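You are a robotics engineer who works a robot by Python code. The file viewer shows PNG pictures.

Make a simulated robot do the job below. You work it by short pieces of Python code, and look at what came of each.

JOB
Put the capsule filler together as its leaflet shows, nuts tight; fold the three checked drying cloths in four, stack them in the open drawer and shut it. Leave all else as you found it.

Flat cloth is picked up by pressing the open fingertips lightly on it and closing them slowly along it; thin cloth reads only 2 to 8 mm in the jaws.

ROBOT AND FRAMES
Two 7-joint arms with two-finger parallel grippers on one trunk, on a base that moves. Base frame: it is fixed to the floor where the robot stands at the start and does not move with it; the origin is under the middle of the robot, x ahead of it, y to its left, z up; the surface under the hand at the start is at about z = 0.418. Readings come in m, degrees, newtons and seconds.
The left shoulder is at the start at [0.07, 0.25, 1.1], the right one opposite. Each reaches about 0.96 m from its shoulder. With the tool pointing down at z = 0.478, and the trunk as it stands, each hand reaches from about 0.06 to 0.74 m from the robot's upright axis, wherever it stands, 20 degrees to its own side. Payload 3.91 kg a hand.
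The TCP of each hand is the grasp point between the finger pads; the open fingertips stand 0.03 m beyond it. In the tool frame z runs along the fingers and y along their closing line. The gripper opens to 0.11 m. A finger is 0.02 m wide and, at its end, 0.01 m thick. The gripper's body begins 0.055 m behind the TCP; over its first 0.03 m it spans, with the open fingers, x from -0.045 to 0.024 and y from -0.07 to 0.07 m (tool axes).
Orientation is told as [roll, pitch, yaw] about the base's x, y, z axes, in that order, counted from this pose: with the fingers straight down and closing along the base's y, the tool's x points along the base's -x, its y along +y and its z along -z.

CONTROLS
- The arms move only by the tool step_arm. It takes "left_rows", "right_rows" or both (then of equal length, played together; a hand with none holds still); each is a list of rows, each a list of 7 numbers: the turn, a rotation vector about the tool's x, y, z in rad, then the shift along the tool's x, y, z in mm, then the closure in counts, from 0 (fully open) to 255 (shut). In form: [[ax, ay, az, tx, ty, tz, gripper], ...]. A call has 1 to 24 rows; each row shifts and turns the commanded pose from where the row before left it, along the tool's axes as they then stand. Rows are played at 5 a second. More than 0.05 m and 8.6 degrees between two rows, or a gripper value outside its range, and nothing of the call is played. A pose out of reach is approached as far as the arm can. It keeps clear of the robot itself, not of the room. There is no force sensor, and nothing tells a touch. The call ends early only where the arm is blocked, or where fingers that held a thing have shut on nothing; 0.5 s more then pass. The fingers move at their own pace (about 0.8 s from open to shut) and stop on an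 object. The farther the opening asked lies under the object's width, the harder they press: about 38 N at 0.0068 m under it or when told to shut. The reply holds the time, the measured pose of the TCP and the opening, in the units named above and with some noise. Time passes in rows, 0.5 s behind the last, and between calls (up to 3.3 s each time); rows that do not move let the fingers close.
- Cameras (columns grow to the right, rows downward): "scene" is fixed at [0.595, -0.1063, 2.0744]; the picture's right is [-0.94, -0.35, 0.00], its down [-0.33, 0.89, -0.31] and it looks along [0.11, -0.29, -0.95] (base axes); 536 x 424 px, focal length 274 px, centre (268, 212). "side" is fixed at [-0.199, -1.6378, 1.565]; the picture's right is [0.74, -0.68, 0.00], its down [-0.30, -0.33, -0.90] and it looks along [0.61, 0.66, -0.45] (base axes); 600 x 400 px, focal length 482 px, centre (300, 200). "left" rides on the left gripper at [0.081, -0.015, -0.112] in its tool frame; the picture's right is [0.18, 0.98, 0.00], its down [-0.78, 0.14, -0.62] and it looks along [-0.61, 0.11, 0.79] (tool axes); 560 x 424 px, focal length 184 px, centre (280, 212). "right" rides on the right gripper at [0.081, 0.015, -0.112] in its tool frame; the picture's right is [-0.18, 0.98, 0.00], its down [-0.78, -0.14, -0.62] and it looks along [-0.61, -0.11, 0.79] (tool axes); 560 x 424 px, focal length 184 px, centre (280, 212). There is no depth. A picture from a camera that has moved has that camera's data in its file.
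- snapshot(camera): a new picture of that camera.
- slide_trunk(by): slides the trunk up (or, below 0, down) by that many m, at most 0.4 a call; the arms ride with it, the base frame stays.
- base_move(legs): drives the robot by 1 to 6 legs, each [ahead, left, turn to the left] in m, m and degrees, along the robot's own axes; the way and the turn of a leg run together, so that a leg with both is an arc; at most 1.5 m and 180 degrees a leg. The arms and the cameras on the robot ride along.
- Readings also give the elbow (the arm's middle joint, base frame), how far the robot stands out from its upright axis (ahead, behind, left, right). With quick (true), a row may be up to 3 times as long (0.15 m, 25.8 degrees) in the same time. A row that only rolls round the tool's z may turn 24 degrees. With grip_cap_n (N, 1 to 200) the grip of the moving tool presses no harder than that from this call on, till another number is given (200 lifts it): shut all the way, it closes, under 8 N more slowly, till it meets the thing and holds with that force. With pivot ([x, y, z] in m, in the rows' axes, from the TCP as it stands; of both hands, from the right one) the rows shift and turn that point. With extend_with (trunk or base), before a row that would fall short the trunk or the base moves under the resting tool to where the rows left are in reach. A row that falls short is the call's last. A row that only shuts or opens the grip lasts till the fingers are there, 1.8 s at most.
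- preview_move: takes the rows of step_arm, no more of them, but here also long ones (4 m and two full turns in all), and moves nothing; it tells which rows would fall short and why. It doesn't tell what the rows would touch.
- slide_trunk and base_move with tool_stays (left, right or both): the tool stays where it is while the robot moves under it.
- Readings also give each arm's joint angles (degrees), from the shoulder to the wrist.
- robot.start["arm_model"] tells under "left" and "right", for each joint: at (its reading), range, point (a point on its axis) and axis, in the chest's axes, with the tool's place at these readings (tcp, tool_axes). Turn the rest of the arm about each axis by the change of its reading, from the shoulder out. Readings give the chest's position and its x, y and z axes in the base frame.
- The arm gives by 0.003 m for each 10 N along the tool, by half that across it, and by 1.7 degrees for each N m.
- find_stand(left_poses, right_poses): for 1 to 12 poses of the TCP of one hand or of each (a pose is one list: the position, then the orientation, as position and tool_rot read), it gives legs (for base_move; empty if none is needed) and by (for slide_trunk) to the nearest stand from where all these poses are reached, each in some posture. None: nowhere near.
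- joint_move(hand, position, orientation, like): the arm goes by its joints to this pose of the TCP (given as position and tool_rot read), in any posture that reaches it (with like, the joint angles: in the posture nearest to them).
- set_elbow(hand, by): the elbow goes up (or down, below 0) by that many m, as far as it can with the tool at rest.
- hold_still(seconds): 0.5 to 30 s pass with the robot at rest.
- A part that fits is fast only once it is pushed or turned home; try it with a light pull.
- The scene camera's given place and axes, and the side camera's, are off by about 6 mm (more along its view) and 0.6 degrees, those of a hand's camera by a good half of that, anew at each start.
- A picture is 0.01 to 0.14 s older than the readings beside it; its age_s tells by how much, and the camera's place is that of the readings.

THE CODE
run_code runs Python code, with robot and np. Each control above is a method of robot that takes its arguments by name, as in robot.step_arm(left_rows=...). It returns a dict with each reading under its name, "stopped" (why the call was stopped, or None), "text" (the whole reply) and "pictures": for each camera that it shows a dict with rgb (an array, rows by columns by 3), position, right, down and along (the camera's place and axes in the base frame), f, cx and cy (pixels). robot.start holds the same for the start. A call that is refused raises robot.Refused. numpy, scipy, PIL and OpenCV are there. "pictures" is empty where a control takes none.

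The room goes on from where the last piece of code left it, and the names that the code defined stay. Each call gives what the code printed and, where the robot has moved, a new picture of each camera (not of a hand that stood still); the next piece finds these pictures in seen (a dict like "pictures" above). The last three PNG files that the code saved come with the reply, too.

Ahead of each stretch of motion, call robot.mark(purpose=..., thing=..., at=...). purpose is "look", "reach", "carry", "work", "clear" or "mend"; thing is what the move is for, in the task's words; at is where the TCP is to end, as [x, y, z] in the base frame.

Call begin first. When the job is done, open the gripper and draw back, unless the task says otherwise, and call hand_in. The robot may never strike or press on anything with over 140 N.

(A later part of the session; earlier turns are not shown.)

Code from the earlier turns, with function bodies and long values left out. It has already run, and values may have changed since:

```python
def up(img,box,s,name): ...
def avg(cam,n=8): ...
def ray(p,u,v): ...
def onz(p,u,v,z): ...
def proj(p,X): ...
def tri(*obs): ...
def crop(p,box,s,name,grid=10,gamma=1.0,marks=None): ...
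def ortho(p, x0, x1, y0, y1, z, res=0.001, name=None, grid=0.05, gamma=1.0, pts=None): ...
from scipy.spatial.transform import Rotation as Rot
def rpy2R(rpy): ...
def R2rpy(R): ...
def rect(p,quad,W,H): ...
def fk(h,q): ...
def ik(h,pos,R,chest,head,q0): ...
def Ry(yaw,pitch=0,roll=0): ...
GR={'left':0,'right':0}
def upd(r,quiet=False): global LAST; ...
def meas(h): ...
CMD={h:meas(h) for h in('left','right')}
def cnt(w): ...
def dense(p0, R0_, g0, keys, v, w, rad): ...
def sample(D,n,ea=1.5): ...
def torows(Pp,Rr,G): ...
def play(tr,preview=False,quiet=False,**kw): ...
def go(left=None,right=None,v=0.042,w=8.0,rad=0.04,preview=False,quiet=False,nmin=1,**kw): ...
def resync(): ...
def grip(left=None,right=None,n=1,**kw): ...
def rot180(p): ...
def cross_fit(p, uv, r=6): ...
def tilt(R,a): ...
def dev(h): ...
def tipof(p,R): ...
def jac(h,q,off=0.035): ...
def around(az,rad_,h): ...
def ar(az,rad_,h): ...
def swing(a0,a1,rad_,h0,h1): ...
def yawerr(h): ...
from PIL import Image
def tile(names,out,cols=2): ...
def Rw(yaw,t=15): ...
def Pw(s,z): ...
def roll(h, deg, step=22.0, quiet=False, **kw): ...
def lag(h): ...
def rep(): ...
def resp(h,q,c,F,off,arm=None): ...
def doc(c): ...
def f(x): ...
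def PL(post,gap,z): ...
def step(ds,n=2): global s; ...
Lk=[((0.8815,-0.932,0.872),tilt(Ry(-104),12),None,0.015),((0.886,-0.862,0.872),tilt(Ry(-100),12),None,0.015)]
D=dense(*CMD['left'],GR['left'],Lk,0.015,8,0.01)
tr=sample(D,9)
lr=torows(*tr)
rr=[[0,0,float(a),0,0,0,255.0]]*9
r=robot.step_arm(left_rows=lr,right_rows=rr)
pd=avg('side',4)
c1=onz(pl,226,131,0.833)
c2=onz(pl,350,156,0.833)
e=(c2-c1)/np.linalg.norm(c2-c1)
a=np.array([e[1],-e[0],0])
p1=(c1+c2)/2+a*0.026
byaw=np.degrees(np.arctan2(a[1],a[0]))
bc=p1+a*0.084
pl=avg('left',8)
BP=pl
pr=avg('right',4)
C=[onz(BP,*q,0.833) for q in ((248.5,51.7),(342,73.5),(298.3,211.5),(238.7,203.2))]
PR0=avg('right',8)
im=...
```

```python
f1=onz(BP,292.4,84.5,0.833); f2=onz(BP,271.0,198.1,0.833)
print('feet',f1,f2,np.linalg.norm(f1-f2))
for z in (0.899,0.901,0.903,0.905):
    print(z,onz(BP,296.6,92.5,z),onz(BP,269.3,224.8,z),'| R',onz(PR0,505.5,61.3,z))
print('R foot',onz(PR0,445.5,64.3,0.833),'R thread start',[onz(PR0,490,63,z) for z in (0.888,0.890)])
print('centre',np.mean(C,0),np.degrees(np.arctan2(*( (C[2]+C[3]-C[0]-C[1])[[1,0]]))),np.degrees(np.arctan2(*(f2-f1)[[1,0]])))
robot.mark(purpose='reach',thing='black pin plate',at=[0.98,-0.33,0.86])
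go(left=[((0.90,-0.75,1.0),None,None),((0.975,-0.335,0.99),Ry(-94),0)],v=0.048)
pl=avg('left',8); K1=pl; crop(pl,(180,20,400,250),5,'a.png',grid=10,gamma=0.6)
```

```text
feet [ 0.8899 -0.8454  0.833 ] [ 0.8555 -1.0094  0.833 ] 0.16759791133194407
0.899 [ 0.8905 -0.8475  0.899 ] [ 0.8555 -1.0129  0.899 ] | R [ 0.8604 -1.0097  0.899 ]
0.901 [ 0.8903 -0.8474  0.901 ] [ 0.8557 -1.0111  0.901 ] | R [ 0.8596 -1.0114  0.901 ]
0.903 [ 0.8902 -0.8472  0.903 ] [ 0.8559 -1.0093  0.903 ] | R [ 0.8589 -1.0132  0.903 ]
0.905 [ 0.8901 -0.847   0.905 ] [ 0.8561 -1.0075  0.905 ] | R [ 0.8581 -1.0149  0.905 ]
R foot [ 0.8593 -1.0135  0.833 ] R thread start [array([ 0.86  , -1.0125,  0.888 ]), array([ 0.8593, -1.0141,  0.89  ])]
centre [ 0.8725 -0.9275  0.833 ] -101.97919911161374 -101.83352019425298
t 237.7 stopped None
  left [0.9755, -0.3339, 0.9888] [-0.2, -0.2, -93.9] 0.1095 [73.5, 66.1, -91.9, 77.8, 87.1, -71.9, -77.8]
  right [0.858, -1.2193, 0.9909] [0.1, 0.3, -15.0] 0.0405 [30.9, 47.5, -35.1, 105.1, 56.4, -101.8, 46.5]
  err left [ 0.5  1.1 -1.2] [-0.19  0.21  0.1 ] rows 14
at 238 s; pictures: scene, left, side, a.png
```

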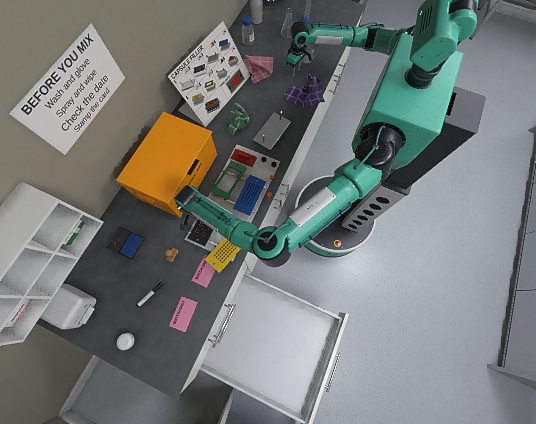

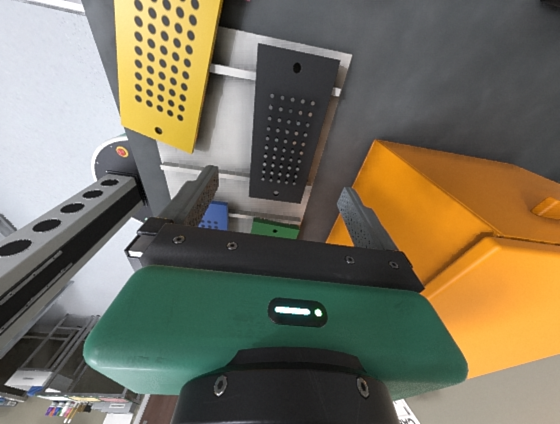

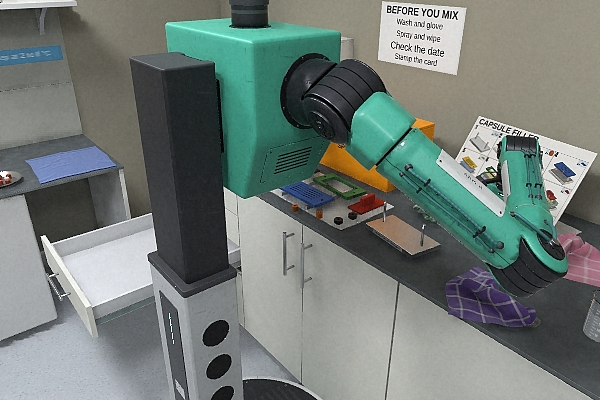

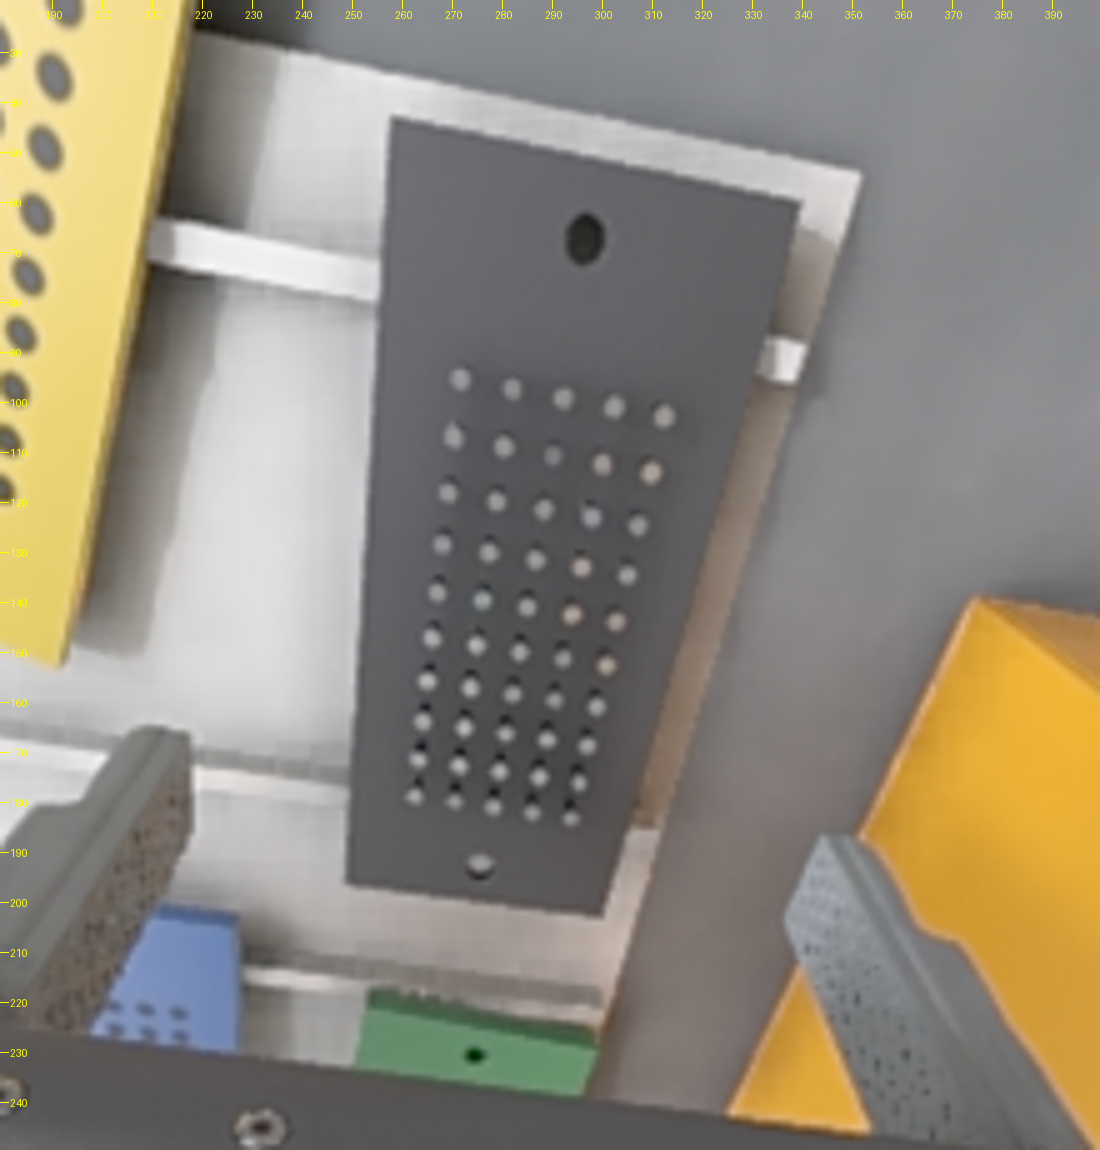

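```python
for z in (0.836,0.839,0.842,0.845):
    h1=onz(K1,296.5,67.3,z); h2=onz(K1,275.5,192.8,z)
    C=[onz(K1,*q,z) for q in ((257.8,42.5),(339.7,60),(300,202.7),(248.5,196))]
    print(z,h1,h2,np.linalg.norm(h1-h2).round(4),[np.linalg.norm(C[i]-C[(i+1)%4]).round(4) for i in range(4)],np.mean(C,0),np.degrees(np.arctan2(*(h2-h1)[[1,0]])).round(2),np.degrees(np.arctan2(*( (C[2]+C[3]-C[0]-C[1])[[1,0]]))).round(2))
# finger tips in the tool frame (camera-told), to find the jaw centre
def intool(p,X,h='left'):
    Pt,Rt=p['tool']; return Rt.T@(X-Pt)
K1['tool']=meas('left')
for z in (0.030,0.034):
    A=intool(K1,onz(K1,217.5,166.5,K1['tool'][0][2]-z)); B=intool(K1,onz(K1,344.5,186.5,K1['tool'][0][2]-z)); print(z,A,B,(A+B)/2,np.linalg.norm(A-B))
ortho(K1,0.75,1.15,-0.55,-0.15,0.84,0.0005,'a.png',gamma=0.8)
```

```text
0.836 [ 0.9846 -0.2495  0.836 ] [ 0.9769 -0.4189  0.836 ] 0.1696 [np.float64(0.0912), np.float64(0.1969), np.float64(0.0907), np.float64(0.1973)] [ 0.9812 -0.3341  0.836 ] -92.63 -92.68
0.839 [ 0.9844 -0.2495  0.839 ] [ 0.9767 -0.417   0.839 ] 0.1677 [np.float64(0.0901), np.float64(0.1946), np.float64(0.0897), np.float64(0.1951)] [ 0.981  -0.3332  0.839 ] -92.63 -92.68
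0.842 [ 0.9842 -0.2495  0.842 ] [ 0.9766 -0.4151  0.842 ] 0.1658 [np.float64(0.0891), np.float64(0.1924), np.float64(0.0886), np.float64(0.1929)] [ 0.9808 -0.3323  0.842 ] -92.63 -92.68
0.845 [ 0.984  -0.2495  0.845 ] [ 0.9765 -0.4132  0.845 ] 0.1639 [np.float64(0.0881), np.float64(0.1902), np.float64(0.0876), np.float64(0.1907)] [ 0.9807 -0.3313  0.845 ] -92.63 -92.68
0.03 [ 0.0092 -0.0539  0.0302] [0.0101 0.0568 0.0298] [0.0096 0.0015 0.03  ] 0.11068002781011543
0.034 [ 0.0071 -0.055   0.0342] [0.0081 0.0588 0.0338] [0.0076 0.0019 0.034 ] 0.11378683560829421
at 238 s; pictures: a.png
```

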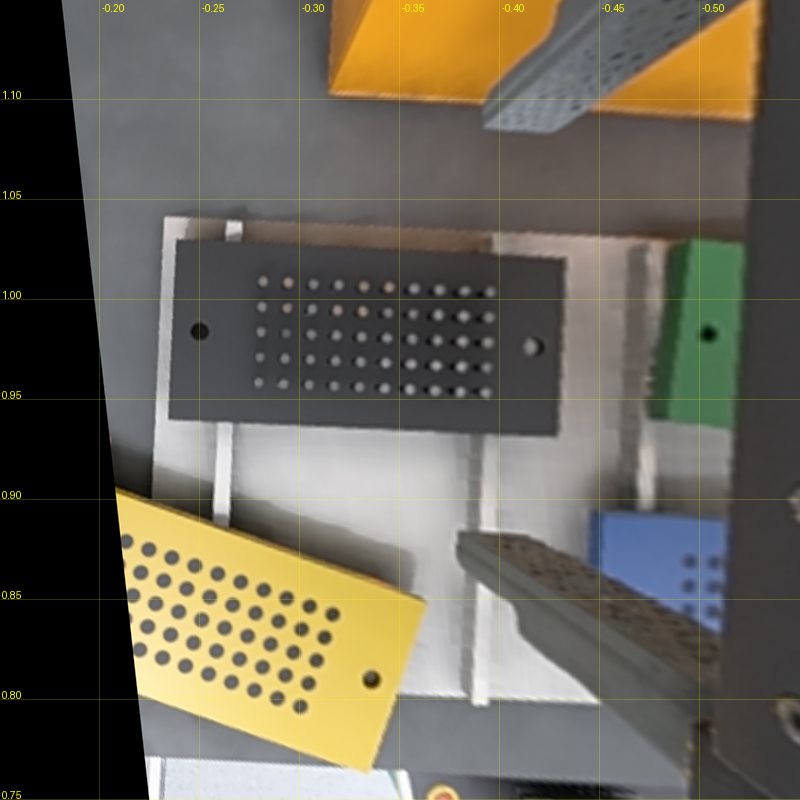

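```python
def snapT(cam,n=6):
    p=avg(cam,n); p['tool']=meas(cam); return p
go(left=[((0.9795,-0.3332,0.90),Ry(-92.65),None),((0.9795,-0.3332,0.863),None,None,0.02)])
K2=snapT('left'); crop(K2,(150,0,450,250),4,'a.png',grid=10,gamma=0.6)
```

```text
t 239.4 stopped None
  left [0.9796, -0.3326, 0.8614] [0.1, -0.1, -92.7] 0.1095 [63.0, 57.6, -94.2, 64.3, 88.4, -59.2, -81.1]
  right [0.8579, -1.2194, 0.9909] [0.1, 0.3, -15.0] 0.0405 [30.9, 47.6, -35.1, 105.1, 56.4, -101.8, 46.5]
  err left [ 0.1  0.6 -1.6] [-0.1  -0.1  -0.05] rows 6
at 239 s; pictures: scene, left, side, a.png
```

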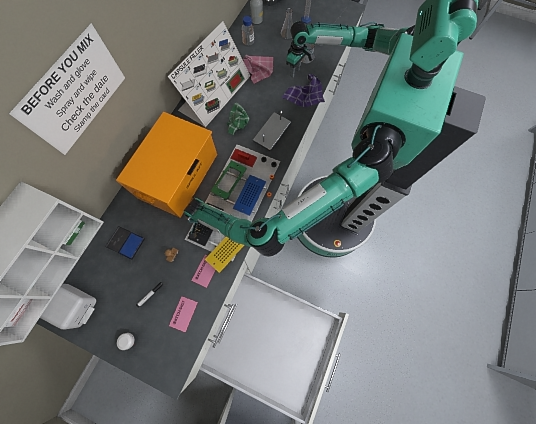

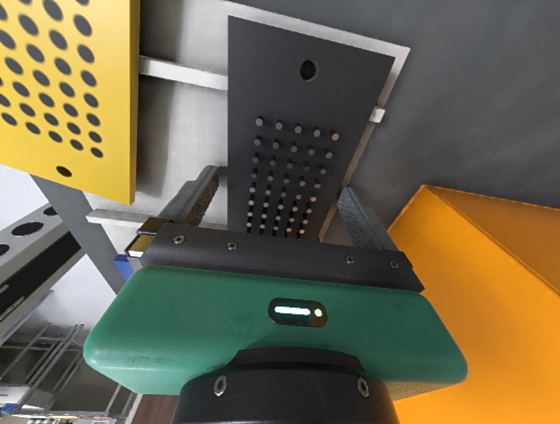

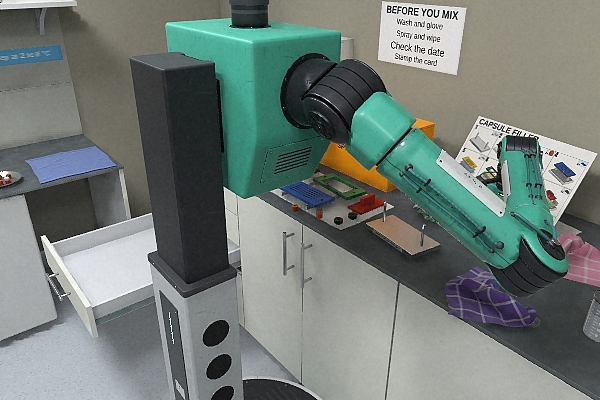

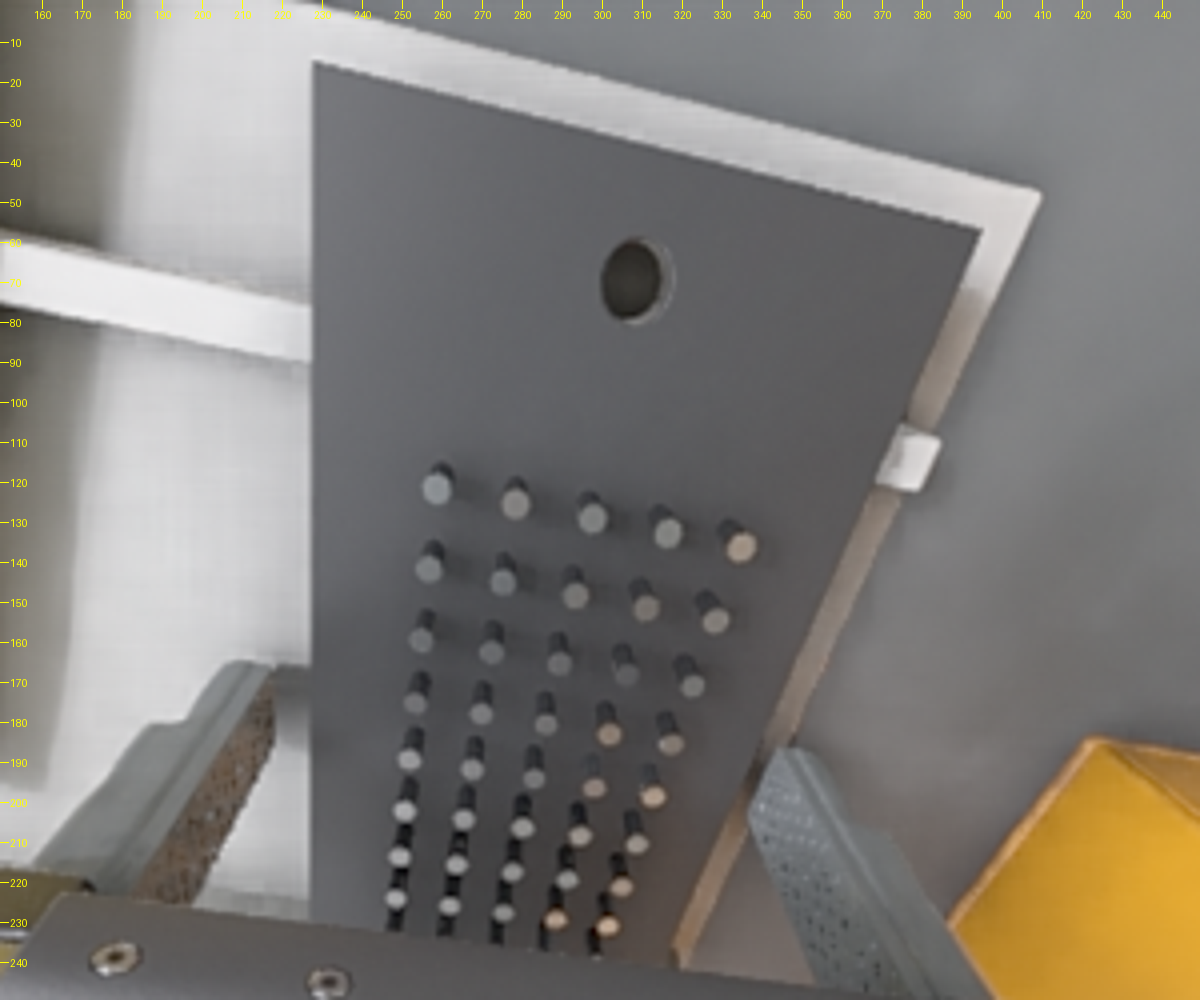

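```python
print(tri((K1,257.8,42.5),(K2,227.3,14.3)),tri((K1,339.7,60),(K2,395,56.7)))
grip(left=cnt(0.075),n=2)
K3=snapT('left'); crop(K3,(150,0,450,250),4,'a.png',grid=10,gamma=0.6); crop(K3,(290,50,330,90),20,'b.png',grid=5,gamma=0.5); print(dev('left'))
```

```text
(array([ 0.9415, -0.2341,  0.8474]), [0.0002, 0.0002]) (array([ 1.0284, -0.2382,  0.8476]), [0.0003, 0.0003])
t 240.1 stopped None
  left [0.9797, -0.3325, 0.8612] [-0.1, -0.2, -92.7] 0.0894 [63.0, 57.4, -94.1, 64.0, 88.5, -59.3, -81.3]
  right [0.8579, -1.2195, 0.9909] [0.1, 0.3, -15.0] 0.0405 [30.9, 47.5, -35.1, 105.1, 56.4, -101.8, 46.5]
[ 0.2  0.7 -1.8]
at 240 s; pictures: scene, left, side, a.png, b.png
```

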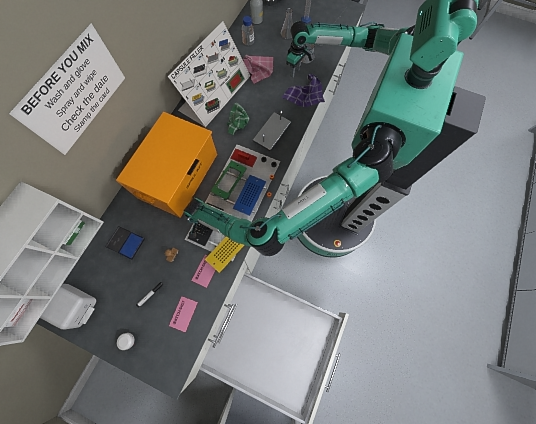

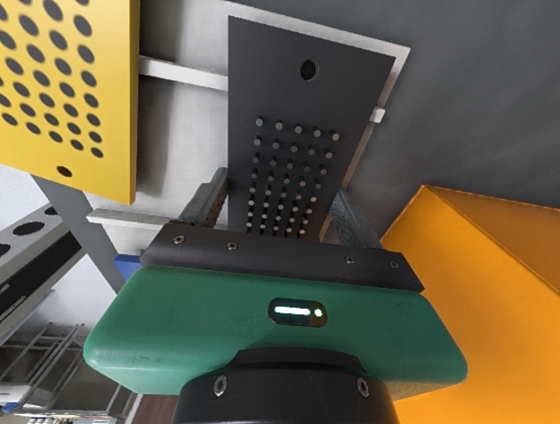

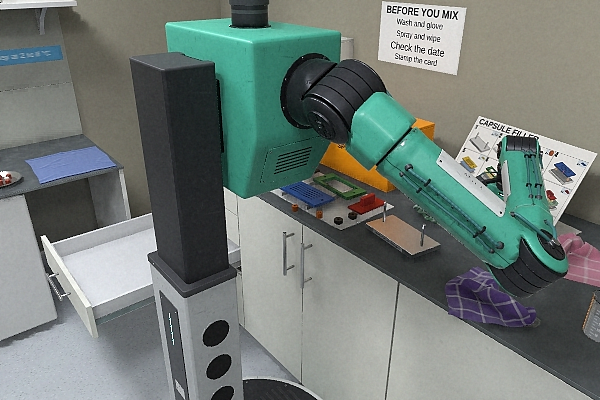

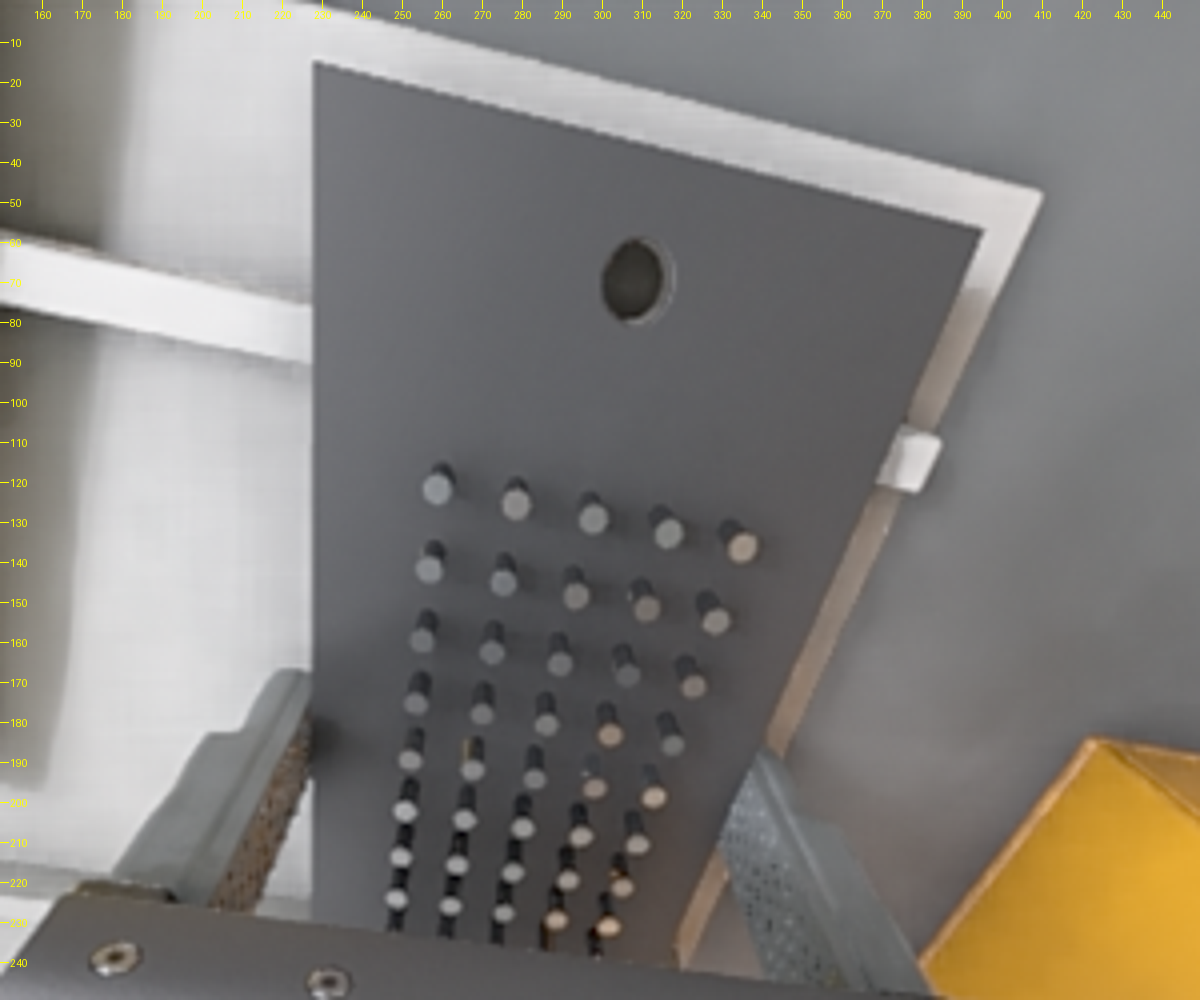

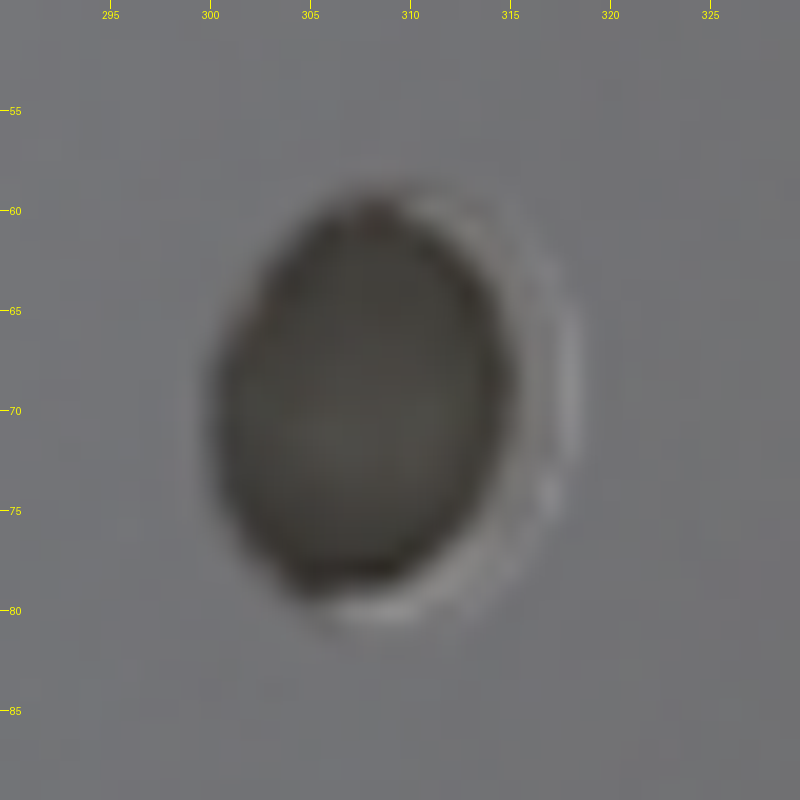

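```python
def toolcam(p):
    # the picture with its camera given in a hand frame: x along tool x, y = -tool y, z up (= -tool z)
    Pt,Rt=p['tool']; M=np.diag([1,-1,-1])@Rt.T
    q=dict(p); q['position']=M@(p['position']-Pt)
    for k in('right','down','along'): q[k]=M@p[k]
    return q
T3=toolcam(K3); print(T3['position'],T3['right'],T3['along'])
for z in (-0.016,-0.018,-0.020,-0.022):
    a=onz(T3,227.5,14.3,z); b=onz(T3,395.3,56.7,z); c=onz(T3,227.3,225,z); d=onz(T3,317.5,238,z); h=onz(T3,309.3,69.8,z)
    print(z,'w',np.linalg.norm(a-b).round(4),'edges',np.degrees(np.arctan2((a-c)[1],(a-c)[0])).round(2),np.degrees(np.arctan2((b-d)[1],(b-d)[0])).round(2),'hole',h,'mid',(a+b)/2,'pad',onz(T3,227.5,193,z))
ortho(T3,-0.04,0.11,-0.06,0.06,-0.018,0.00015,'a.png',grid=0.01,gamma=0.6)
```

```text
[0.0815 0.0142 0.1129] [ 0.1779 -0.9841 -0.0005] [-0.6066 -0.1091 -0.7875]
-0.016 w 0.0886 edges 0.17 0.33 hole [ 0.0837 -0.0019 -0.016 ] mid [ 0.0973 -0.0014 -0.016 ] pad [-0.0059  0.0424 -0.016 ]
-0.018 w 0.09 edges 0.17 0.33 hole [ 0.0838 -0.0021 -0.018 ] mid [ 0.0975 -0.0016 -0.018 ] pad [-0.0072  0.0429 -0.018 ]
-0.02 w 0.0913 edges 0.17 0.33 hole [ 0.0838 -0.0024 -0.02  ] mid [ 0.0978 -0.0019 -0.02  ] pad [-0.0086  0.0433 -0.02  ]
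-0.022 w 0.0927 edges 0.17 0.33 hole [ 0.0838 -0.0026 -0.022 ] mid [ 0.098  -0.0021 -0.022 ] pad [-0.0099  0.0438 -0.022 ]
at 240 s; pictures: a.png
```

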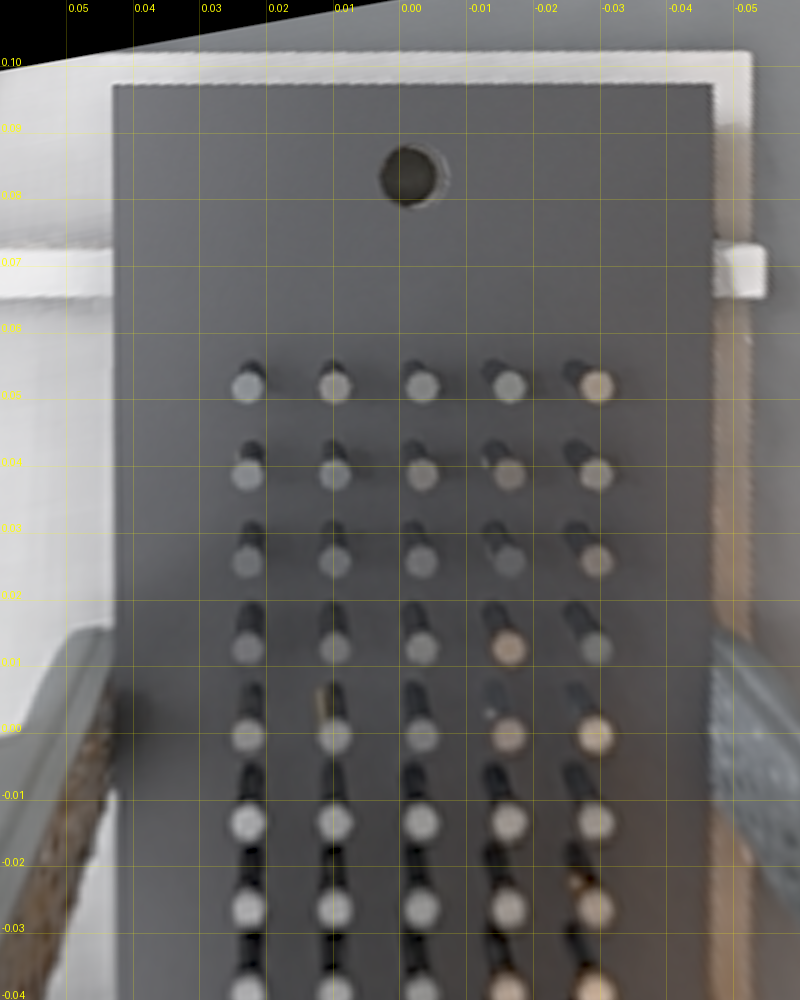

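```python
def Rz(a): return Rot.from_euler('z',a,degrees=True).as_matrix()
P1=np.array([0.8903,-0.8460,0]); BYAW=-101.9
def place_tcp(hole,head,z,P=None):
    psi=BYAW-head
    t=(P1 if P is None else P)-Rz(psi+180)@np.array([hole[0],hole[1],0]); t[2]=z
    return t,Ry(psi)
t,R=place_tcp((0.0836,-0.0019),0.25,0.938); print(t)
robot.mark(purpose='carry',thing='black pin plate',at=[t[0],t[1],0.868])
go(left=[((0.975,-0.335,0.93),None,None,0.03),((0.95,-0.47,0.965),None,None),((t[0]+0.005,t[1]+0.03,0.965),R,None),(t,R,None,0.02)],v=0.046)
K4=snapT('left',8); crop(K4,(280,40,340,100),14,'a.png',grid=5,gamma=0.6)
pr=avg('right',8); crop(pr,(420,0,560,150),8,'b.png',grid=10,gamma=0.7,marks=[(505.5,61.3)])
```

```text
[ 0.8708 -0.9273  0.938 ]
t 244.9 stopped None
  left [0.8707, -0.9262, 0.9386] [0.1, -0.4, -102.1] 0.0894 [69.8, 11.4, -97.0, 87.7, 70.1, -78.2, -18.6]
  right [0.8581, -1.2208, 0.9902] [0.2, 0.3, -15.0] 0.0405 [30.8, 47.5, -35.2, 105.1, 56.3, -101.7, 46.6]
  err left [-0.1  1.1  0.6] [-0.41 -0.01  0.05] rows 19
at 245 s; pictures: scene, left, side, a.png, b.png
```

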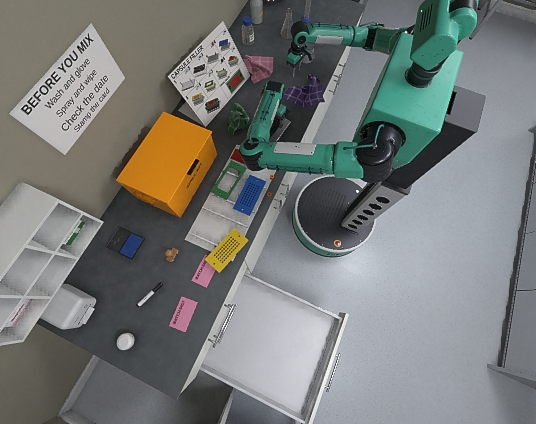

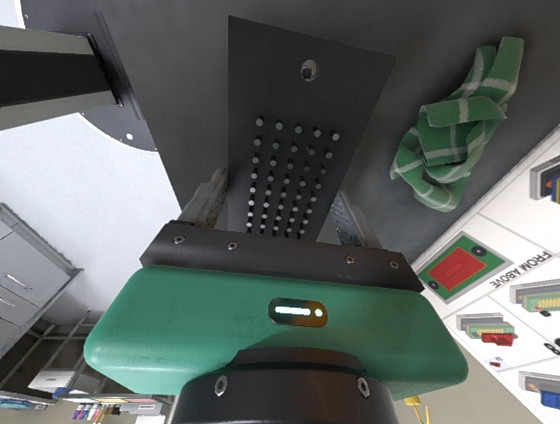

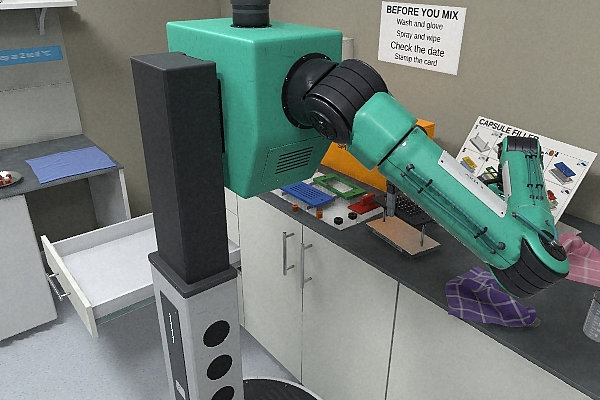

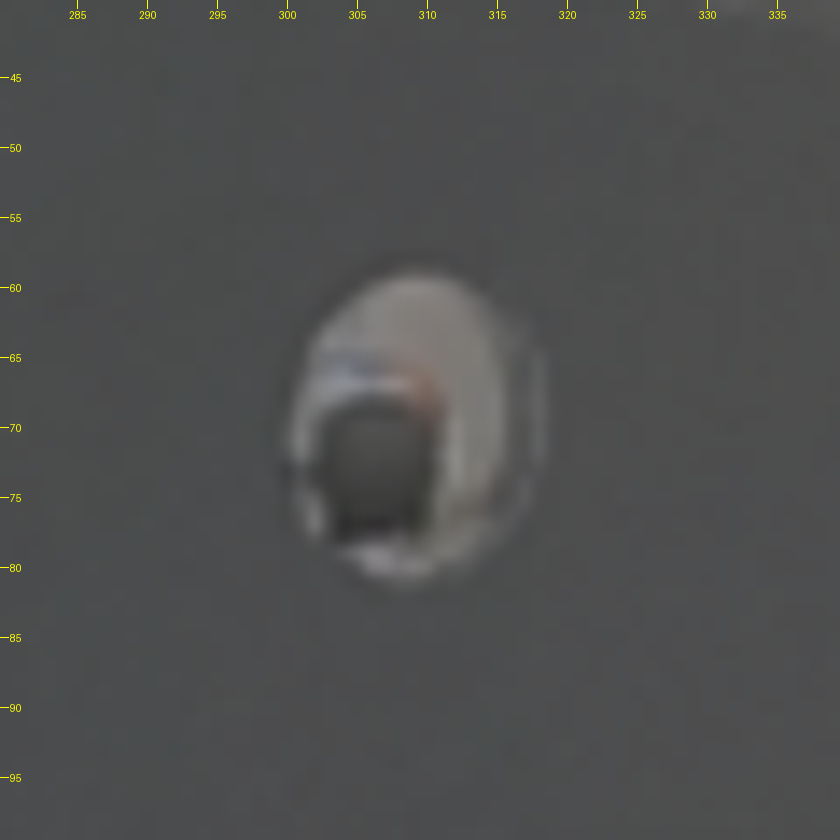

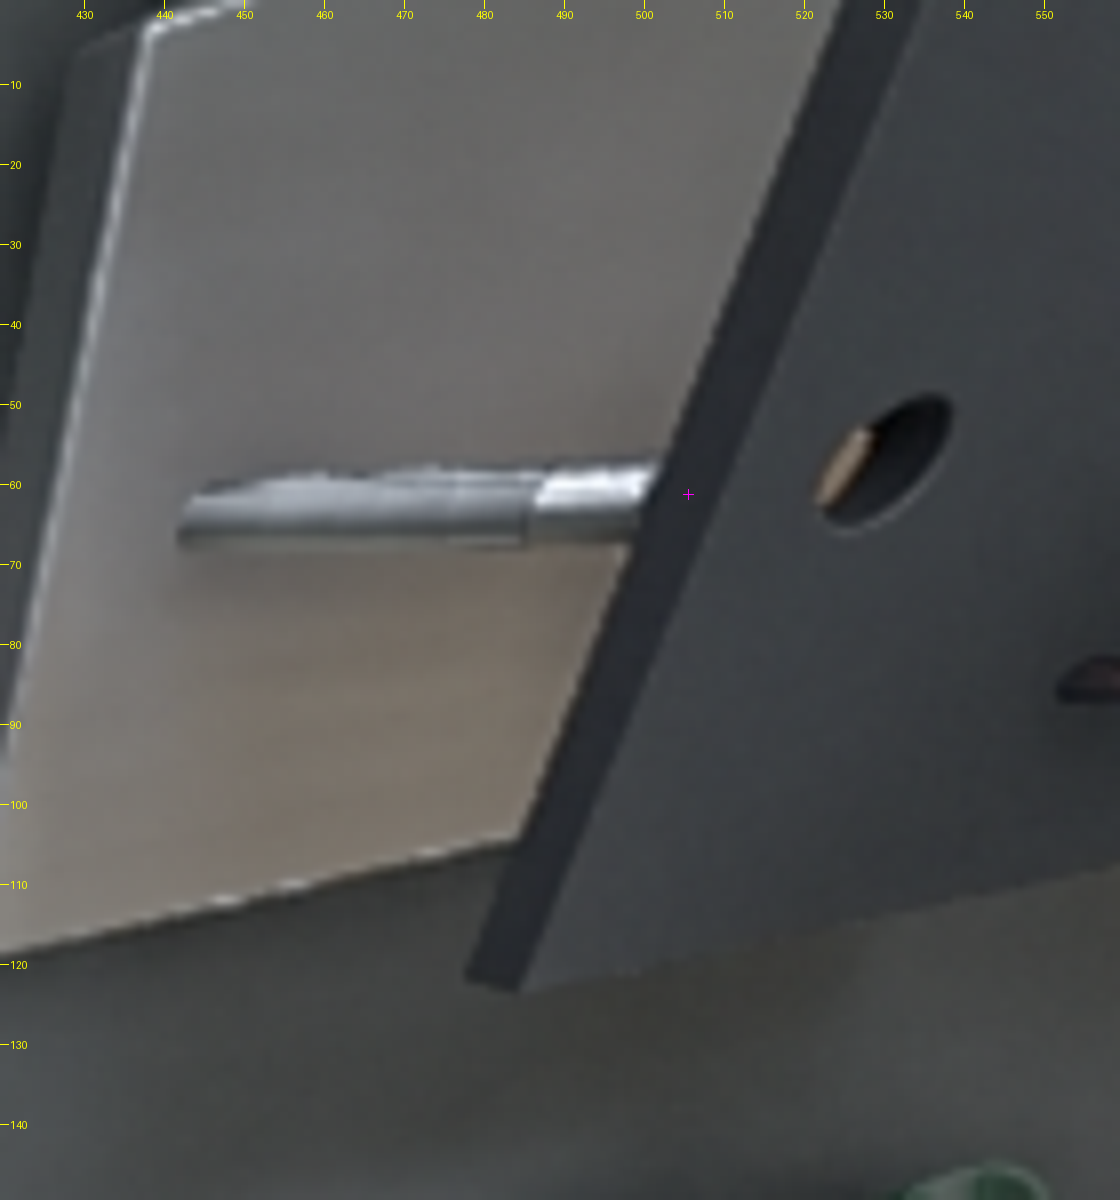

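```python
zt=K4['tool'][0][2]-0.018
print('near hole',onz(K4,309.3,69.8,zt),'post1',onz(K4,306.1,72.9,0.903))
for dz in (-0.002,0,0.002): print('far hole',onz(pr,529.8,57.4,zt+dz))
print('post2 thread start',onz(pr,489.3,62.8,0.889),'PR0',onz(PR0,490,63,0.889),onz(PR0,505.5,61.3,0.903))
print('corner top',onz(pr,484.3,123.6,zt),[ (z,onz(pr,477.3,121.8,zt-z)) for z in (0.005,0.006,0.008)])
```

```text
near hole [ 0.89   -0.8448  0.9206] post1 [ 0.8902 -0.8466  0.903 ]
far hole [ 0.8588 -1.0104  0.9186]
far hole [ 0.858  -1.0123  0.9206]
far hole [ 0.8571 -1.0142  0.9226]
post2 thread start [ 0.8599 -1.0138  0.889 ] PR0 [ 0.8596 -1.0133  0.889 ] [ 0.8589 -1.0132  0.903 ]
corner top [ 0.8984 -1.0348  0.9206] [(0.005, array([ 0.8969, -1.0368,  0.9156])), (0.006, array([ 0.8975, -1.036 ,  0.9146])), (0.008, array([ 0.8987, -1.0344,  0.9126]))]
at 245 s; pictures: none, as the robot has not moved
```

```python
P1=np.array([0.8903,-0.8468,0]); BYAW=-101.6
t,R=place_tcp((0.0836,-0.0019),0.25,0.932); t2=t.copy(); t2[2]=0.918
go(left=[(t,R,None,0.006),(t2,R,None,0.006)],rad=0.003)
K5=snapT('left',5); crop(K5,(280,40,340,100),10,'/tmp/t1.png',grid=5,gamma=0.6)
pr=avg('right',5); crop(pr,(470,20,550,100),7.5,'/tmp/t2.png',grid=10,gamma=0.7); tile(['/tmp/t1.png','/tmp/t2.png'],'a.png')
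```

```text
t 246.2 stopped None
  left [0.871, -0.9274, 0.9181] [0.1, -0.3, -102.1] 0.0894 [68.1, 10.7, -97.7, 85.6, 68.8, -76.8, -19.3]
  right [0.8582, -1.2209, 0.9901] [0.2, 0.3, -15.0] 0.0405 [30.8, 47.5, -35.2, 105.1, 56.3, -101.7, 46.6]
  err left [-0.3  0.8  0.1] [-0.31 -0.04 -0.25] rows 5
at 246 s; pictures: scene, left, side, t1.png, t2.png, a.png
```

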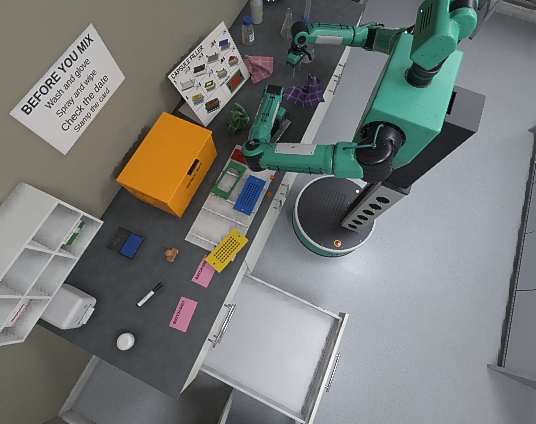

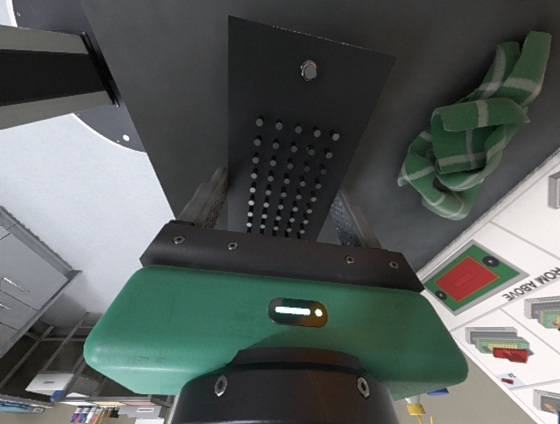

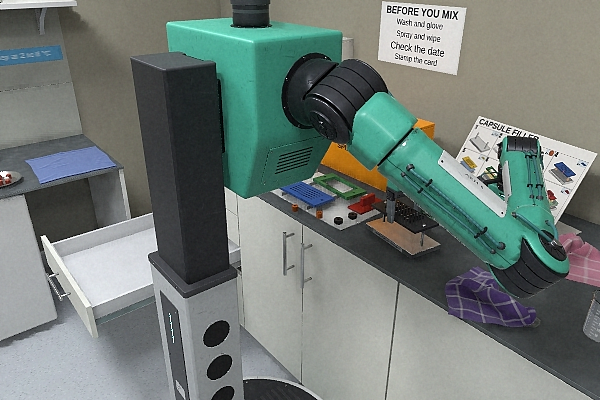

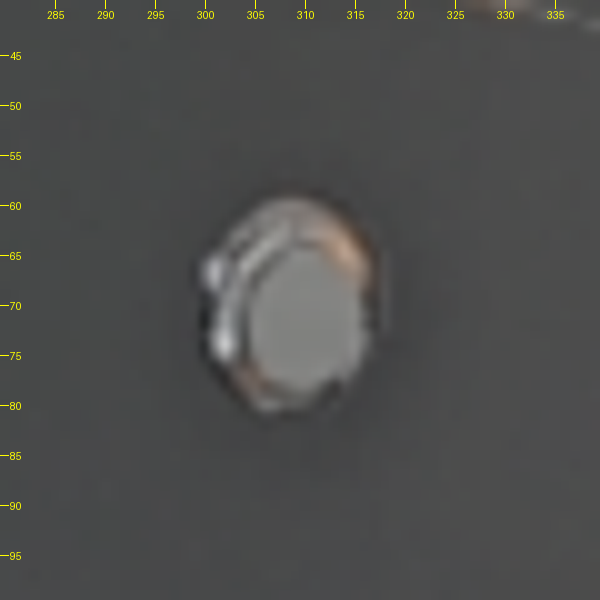

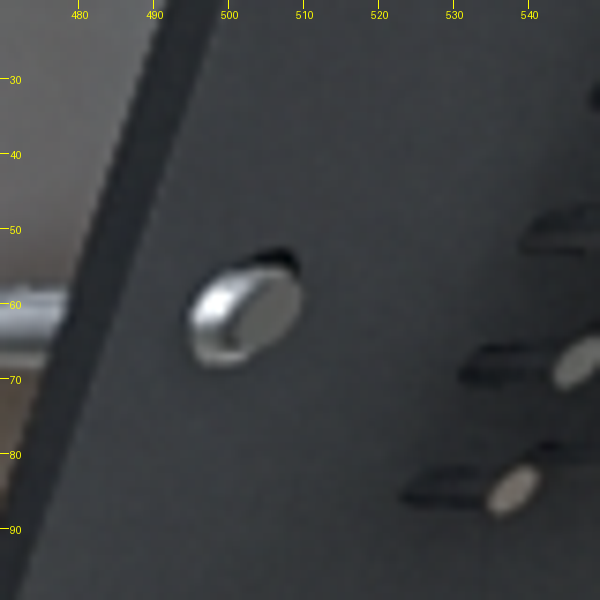

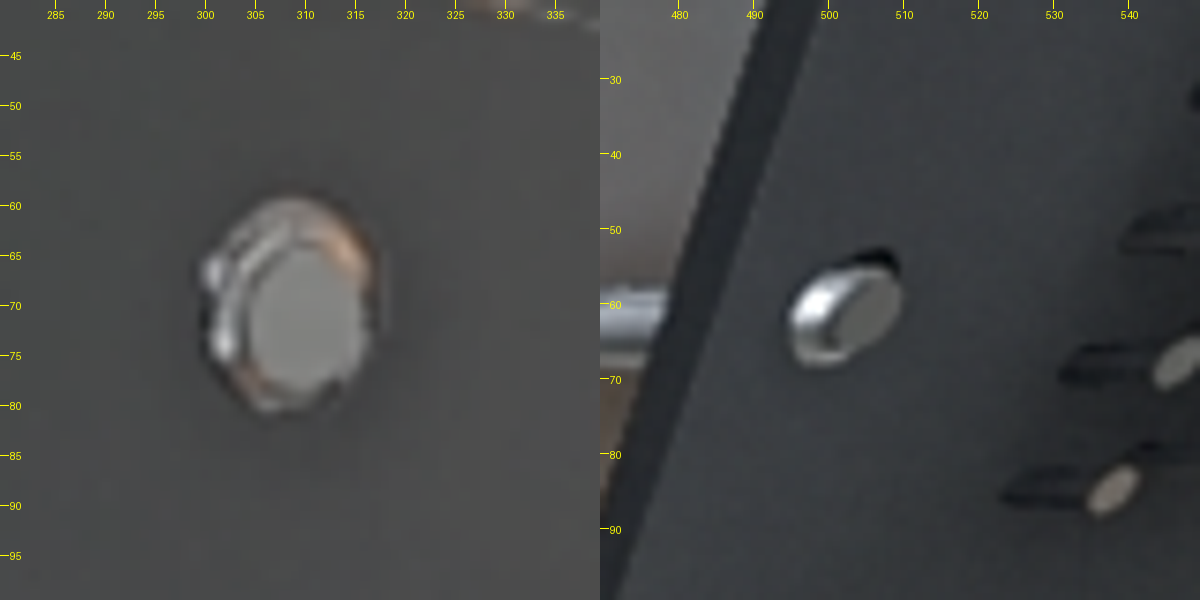

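```python
import io
_crop=crop
def cimg(p,box,s,grid=10,gamma=0.7,marks=None):
    b=io.BytesIO(); b.name='x.png'; _crop(p,box,s,b,grid,gamma,marks); b.seek(0); return Image.open(b).copy()
def tl(ims,out,cols=None):
    cols=cols or len(ims); w=max(i.width for i in ims); h=max(i.height for i in ims)
    T=Image.new('RGB',(w*cols,h*((len(ims)+cols-1)//cols)))
    for k,i in enumerate(ims): T.paste(i,((k%cols)*w,(k//cols)*h))
    T.save(out)
t2[2]=0.867; t2[:2]+=[-0.0002,0.0003]
go(left=[(t2,R,None,0.016)])
pr1=avg('right',3)
grip(left=0)
pr=avg('right',4); K6=snapT('left',4)
tl([cimg(pr1,(400,0,560,140),4),cimg(pr,(400,0,560,140),4)],'a.png')
robot.mark(purpose='reach',thing='orange spacer',at=[0.778,-0.670,0.852])
go(left=[((t2[0],t2[1],0.935),None,None,0.035),((0.83,-0.80,0.95),None,cnt(0.06)),((0.778,-0.672,0.925),Ry(-102),cnt(0.04))],v=0.046)
K1=snapT('left',6); crop(K1,(140,40,420,250),4,'b.png',grid=10,gamma=0.7)
```

```text
t 247.5 stopped None
  left [0.8711, -0.9271, 0.8671] [0.0, -0.4, -102.1] 0.0894 [64.1, 9.3, -99.3, 80.2, 66.0, -73.0, -21.5]
  right [0.8582, -1.2208, 0.9902] [0.2, 0.3, -15.0] 0.0405 [30.8, 47.5, -35.2, 105.2, 56.3, -101.7, 46.6]
  err left [0.  0.8 0.1] [-0.39  0.08 -0.25] rows 5
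t 248.2 stopped None
  left [0.871, -0.9269, 0.8674] [0.0, -0.3, -102.0] 0.1101 [64.1, 9.3, -99.3, 80.2, 66.0, -73.1, -21.5]
  right [0.858, -1.2208, 0.9902] [0.2, 0.3, -15.0] 0.0405 [30.8, 47.5, -35.2, 105.1, 56.3, -101.7, 46.6]
t 250.7 stopped None
  left [0.7786, -0.67, 0.9247] [-0.1, -0.1, -102.1] 0.0414 [66.9, 49.4, -103.0, 120.0, 60.5, -72.3, -21.1]
  right [0.8583, -1.2203, 0.9903] [0.1, 0.3, -15.0] 0.0405 [30.9, 47.5, -35.2, 104.9, 56.3, -101.6, 46.4]
  err left [ 0.6  2.  -0.3] [-0.08  0.12 -0.1 ] rows 10
at 251 s; pictures: scene, left, side, a.png, b.png
```

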